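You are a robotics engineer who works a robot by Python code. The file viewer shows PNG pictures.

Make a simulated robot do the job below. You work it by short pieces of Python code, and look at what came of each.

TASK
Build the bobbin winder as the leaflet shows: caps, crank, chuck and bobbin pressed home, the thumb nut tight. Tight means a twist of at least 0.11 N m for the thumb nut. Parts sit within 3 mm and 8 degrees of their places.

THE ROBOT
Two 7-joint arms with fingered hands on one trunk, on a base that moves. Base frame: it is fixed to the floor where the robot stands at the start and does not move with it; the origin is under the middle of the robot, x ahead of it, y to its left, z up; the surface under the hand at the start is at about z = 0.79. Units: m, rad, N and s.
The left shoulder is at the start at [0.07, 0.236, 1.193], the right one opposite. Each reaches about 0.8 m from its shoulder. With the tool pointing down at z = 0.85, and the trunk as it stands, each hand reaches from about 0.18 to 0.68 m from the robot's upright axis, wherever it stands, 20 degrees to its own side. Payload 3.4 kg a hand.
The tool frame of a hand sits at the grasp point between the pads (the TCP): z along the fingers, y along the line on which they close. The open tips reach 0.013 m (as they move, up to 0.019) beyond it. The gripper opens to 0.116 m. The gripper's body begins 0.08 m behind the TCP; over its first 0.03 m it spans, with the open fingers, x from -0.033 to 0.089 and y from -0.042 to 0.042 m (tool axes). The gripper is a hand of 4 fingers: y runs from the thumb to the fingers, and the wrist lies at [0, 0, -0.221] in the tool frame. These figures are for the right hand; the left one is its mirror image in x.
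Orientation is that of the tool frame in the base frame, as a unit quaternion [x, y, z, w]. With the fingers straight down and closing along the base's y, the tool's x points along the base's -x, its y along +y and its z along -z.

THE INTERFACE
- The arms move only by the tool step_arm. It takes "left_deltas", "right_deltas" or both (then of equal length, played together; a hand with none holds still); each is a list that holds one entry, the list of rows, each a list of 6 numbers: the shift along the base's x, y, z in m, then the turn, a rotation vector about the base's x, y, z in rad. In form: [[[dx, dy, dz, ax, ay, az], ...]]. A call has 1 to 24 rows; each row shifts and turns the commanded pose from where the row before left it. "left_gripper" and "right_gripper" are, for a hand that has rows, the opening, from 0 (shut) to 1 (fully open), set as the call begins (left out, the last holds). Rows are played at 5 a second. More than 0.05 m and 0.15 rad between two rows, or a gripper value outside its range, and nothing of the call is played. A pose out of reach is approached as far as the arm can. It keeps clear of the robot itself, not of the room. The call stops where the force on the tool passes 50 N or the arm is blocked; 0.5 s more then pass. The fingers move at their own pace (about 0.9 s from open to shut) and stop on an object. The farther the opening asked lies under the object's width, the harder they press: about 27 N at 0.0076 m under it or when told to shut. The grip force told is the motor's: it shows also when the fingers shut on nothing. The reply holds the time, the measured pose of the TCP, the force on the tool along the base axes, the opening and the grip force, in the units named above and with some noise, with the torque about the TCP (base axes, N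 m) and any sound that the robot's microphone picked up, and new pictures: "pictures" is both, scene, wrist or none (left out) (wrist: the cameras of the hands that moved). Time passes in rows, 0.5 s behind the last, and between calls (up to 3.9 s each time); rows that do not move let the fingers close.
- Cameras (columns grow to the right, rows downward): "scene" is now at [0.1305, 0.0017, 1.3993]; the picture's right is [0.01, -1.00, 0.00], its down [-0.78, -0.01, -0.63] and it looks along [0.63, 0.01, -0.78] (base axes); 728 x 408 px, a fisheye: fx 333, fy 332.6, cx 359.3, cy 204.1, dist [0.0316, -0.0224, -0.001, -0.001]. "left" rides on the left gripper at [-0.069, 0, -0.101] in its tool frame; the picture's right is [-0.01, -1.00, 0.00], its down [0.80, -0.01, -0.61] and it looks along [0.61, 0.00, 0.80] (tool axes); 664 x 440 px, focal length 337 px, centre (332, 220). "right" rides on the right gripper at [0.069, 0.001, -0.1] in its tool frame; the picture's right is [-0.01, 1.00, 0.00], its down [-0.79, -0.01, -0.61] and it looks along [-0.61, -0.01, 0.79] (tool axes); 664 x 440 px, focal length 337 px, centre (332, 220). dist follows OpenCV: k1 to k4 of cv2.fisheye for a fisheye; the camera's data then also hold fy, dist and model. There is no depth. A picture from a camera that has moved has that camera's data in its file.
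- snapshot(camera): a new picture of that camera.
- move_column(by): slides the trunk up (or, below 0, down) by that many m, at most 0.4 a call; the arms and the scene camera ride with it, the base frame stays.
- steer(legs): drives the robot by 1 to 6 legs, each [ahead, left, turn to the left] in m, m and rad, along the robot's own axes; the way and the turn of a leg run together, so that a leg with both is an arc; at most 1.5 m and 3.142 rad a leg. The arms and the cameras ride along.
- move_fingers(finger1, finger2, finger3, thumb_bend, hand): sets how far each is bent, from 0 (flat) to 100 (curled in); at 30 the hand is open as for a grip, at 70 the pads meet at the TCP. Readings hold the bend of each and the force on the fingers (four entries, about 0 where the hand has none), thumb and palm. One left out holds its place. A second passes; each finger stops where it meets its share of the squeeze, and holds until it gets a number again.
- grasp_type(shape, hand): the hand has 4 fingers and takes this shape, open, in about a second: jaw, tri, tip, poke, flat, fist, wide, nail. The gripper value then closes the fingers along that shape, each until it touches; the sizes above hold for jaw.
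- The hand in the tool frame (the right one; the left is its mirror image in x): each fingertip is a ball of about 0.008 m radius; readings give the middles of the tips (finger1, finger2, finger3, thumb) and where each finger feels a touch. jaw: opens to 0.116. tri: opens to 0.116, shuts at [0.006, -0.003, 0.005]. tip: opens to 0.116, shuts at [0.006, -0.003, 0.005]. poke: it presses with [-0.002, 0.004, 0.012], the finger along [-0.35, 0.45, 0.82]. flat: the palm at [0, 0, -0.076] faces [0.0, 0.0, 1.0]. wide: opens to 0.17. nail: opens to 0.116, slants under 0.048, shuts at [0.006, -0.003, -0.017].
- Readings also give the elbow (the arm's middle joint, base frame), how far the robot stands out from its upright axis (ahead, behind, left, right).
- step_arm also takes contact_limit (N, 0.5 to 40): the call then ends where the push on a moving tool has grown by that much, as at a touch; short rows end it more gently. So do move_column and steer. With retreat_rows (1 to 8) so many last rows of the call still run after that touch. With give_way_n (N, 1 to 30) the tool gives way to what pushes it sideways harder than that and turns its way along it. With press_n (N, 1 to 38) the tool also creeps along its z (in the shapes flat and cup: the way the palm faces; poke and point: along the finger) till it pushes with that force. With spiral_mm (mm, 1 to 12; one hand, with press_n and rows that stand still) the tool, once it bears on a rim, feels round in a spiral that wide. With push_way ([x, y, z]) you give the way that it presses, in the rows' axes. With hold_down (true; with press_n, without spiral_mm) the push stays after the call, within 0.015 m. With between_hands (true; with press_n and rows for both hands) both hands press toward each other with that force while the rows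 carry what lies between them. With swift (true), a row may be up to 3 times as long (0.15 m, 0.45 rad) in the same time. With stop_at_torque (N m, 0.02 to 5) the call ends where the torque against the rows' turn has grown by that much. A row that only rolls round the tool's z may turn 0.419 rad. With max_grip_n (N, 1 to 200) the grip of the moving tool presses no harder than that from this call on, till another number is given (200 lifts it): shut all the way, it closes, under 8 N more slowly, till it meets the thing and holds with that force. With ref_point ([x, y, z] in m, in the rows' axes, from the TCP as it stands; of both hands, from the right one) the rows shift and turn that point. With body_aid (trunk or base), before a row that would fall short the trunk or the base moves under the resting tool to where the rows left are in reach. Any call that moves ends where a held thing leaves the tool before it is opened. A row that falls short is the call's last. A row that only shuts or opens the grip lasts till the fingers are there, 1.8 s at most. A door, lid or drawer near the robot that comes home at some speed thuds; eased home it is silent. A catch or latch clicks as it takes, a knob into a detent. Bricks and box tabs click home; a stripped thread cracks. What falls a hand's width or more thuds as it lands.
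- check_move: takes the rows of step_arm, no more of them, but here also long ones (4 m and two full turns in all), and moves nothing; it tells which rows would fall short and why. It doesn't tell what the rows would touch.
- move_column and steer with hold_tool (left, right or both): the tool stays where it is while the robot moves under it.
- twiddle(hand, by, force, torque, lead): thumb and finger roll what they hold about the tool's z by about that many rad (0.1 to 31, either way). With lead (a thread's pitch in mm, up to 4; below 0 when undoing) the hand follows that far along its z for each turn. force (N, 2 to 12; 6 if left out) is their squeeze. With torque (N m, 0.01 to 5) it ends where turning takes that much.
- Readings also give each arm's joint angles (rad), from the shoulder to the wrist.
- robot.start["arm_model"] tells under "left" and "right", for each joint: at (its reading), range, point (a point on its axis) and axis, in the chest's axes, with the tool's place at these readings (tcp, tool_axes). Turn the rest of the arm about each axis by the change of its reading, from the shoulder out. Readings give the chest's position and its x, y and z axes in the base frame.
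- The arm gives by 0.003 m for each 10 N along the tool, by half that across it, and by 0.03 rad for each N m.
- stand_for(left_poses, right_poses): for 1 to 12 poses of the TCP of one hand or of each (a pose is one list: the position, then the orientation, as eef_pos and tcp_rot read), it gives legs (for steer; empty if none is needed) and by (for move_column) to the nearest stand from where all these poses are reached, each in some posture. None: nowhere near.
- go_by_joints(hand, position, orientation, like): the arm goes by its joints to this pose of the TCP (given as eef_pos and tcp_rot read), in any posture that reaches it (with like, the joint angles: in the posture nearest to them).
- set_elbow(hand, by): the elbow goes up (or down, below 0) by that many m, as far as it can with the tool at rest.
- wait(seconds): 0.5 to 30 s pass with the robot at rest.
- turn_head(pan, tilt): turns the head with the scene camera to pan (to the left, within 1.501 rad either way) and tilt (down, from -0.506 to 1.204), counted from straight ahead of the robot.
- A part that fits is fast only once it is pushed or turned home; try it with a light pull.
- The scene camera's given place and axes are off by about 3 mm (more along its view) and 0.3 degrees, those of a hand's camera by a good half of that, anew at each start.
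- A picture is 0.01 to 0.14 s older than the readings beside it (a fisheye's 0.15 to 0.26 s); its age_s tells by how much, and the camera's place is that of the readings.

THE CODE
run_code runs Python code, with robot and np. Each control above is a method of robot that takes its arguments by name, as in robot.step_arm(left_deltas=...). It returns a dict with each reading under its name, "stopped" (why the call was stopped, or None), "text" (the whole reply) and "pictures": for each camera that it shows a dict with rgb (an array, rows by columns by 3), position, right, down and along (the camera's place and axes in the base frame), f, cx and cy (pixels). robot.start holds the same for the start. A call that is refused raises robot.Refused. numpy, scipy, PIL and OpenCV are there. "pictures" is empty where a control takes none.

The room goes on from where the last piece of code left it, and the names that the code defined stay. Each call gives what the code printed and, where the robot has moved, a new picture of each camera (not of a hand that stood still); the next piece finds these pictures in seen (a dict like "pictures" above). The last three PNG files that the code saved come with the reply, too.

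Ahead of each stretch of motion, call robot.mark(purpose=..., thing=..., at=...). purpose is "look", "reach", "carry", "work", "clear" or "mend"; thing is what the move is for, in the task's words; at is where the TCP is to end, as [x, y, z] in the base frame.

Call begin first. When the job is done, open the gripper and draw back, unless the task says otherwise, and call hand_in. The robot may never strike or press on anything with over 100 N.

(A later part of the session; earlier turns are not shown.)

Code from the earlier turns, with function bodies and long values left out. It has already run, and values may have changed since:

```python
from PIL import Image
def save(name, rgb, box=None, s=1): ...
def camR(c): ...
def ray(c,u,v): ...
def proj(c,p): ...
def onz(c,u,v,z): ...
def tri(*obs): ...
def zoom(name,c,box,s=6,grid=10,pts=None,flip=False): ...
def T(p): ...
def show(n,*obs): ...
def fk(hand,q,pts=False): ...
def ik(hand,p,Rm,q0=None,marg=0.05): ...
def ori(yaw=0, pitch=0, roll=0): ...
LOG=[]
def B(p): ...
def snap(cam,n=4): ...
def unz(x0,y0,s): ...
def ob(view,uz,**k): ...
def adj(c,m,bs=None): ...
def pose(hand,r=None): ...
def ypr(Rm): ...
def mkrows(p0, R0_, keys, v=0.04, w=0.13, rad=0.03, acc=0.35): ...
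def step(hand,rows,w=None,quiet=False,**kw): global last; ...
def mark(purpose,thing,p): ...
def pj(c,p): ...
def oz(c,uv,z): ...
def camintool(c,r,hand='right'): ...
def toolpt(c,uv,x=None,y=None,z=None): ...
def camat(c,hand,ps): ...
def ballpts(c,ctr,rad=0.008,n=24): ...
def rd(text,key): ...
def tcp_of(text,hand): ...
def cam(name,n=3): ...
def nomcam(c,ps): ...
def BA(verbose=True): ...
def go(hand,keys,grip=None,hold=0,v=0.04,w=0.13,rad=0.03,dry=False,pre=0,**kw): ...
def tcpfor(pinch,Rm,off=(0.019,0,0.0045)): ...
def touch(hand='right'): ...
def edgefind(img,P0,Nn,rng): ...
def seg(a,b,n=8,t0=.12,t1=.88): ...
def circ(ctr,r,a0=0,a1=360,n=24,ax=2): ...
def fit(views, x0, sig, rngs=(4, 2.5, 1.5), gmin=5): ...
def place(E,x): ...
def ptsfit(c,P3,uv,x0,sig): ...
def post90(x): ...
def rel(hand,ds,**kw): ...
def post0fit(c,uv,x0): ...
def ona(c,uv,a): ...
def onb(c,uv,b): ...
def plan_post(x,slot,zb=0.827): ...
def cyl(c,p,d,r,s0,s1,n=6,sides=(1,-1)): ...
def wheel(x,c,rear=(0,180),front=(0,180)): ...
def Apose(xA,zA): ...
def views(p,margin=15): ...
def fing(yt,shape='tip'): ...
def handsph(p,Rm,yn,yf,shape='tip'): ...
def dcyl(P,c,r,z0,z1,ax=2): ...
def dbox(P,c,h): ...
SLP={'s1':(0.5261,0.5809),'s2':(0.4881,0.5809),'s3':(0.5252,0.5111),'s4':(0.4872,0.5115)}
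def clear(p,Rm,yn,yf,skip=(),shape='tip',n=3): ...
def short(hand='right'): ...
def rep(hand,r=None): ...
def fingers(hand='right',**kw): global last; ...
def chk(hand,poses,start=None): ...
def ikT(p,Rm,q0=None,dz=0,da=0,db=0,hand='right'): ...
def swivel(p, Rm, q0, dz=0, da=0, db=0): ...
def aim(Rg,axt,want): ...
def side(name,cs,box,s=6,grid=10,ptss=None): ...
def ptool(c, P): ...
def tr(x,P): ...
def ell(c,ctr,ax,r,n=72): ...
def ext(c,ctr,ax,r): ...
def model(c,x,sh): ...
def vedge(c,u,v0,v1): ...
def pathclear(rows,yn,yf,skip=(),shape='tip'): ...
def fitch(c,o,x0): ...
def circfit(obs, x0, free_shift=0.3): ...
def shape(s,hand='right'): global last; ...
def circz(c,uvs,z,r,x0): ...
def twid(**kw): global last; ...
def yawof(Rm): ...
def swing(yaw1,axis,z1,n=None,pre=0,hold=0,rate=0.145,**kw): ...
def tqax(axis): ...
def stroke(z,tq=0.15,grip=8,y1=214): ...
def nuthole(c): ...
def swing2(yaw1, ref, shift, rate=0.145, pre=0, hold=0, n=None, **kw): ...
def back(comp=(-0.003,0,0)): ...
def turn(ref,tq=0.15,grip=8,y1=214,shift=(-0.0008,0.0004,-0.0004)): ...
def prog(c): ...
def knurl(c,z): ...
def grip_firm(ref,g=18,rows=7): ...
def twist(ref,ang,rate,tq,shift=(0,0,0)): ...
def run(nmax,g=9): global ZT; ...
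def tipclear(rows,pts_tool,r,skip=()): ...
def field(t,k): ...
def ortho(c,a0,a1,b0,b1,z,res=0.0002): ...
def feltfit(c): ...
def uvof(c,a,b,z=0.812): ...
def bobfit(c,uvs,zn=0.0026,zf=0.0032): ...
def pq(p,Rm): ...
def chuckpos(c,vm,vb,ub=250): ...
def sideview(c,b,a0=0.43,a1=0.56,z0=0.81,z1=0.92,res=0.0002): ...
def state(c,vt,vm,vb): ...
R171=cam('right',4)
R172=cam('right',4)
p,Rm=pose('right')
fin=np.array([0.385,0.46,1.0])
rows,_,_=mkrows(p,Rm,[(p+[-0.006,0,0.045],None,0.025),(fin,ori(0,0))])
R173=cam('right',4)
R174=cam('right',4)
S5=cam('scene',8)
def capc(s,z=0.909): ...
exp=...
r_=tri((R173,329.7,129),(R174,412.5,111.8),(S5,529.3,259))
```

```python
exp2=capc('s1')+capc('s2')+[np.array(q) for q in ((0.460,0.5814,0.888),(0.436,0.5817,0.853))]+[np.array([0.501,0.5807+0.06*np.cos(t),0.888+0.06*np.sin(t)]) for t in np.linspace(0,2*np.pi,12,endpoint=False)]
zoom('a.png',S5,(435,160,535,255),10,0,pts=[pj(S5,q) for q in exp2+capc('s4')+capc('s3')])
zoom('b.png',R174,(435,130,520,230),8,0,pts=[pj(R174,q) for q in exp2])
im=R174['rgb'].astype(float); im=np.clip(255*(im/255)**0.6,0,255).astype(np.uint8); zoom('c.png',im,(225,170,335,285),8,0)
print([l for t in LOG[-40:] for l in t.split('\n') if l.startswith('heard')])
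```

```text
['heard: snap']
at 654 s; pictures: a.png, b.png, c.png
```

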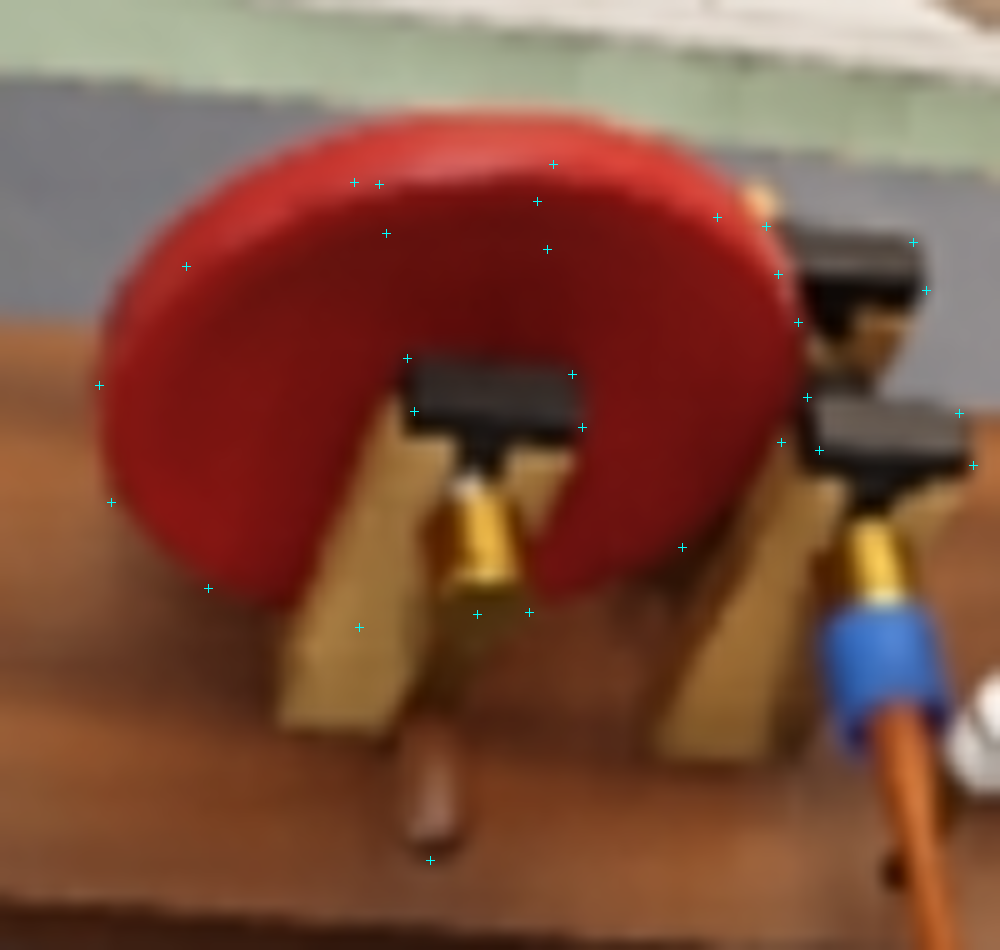

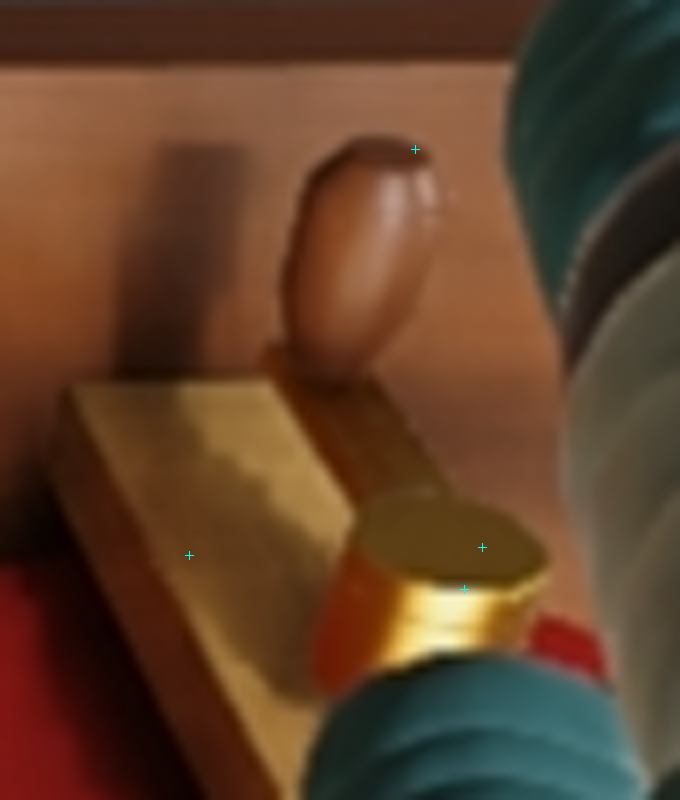

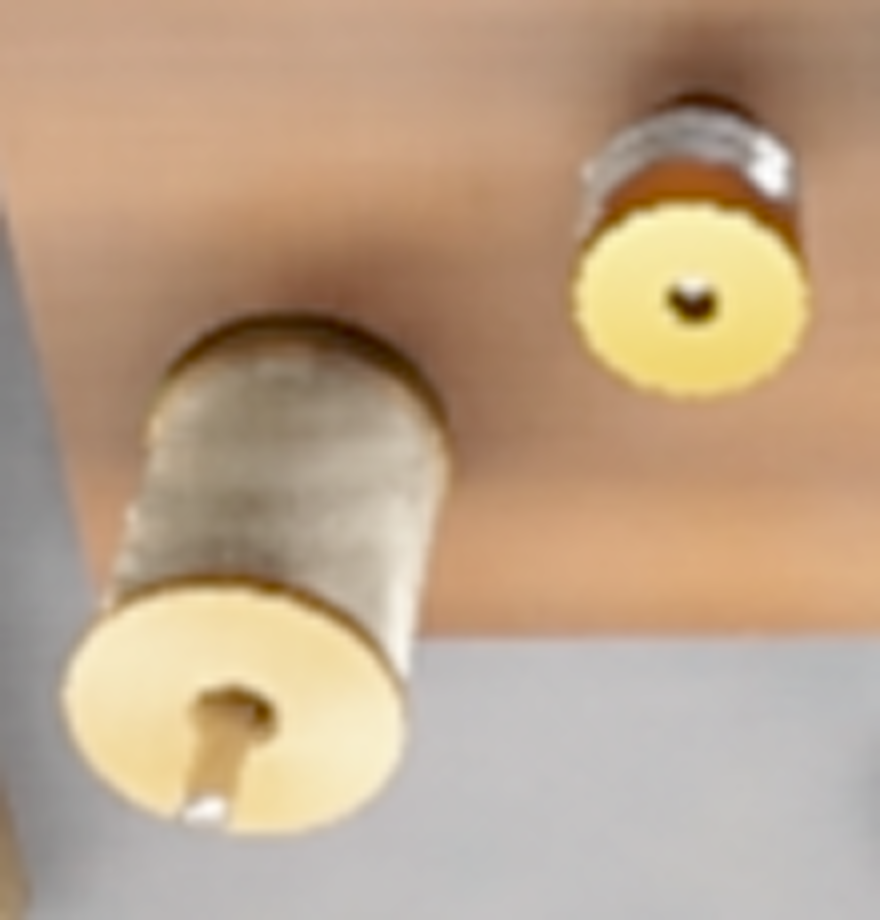

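Request:
hand_in()

```text
Handed in.
```

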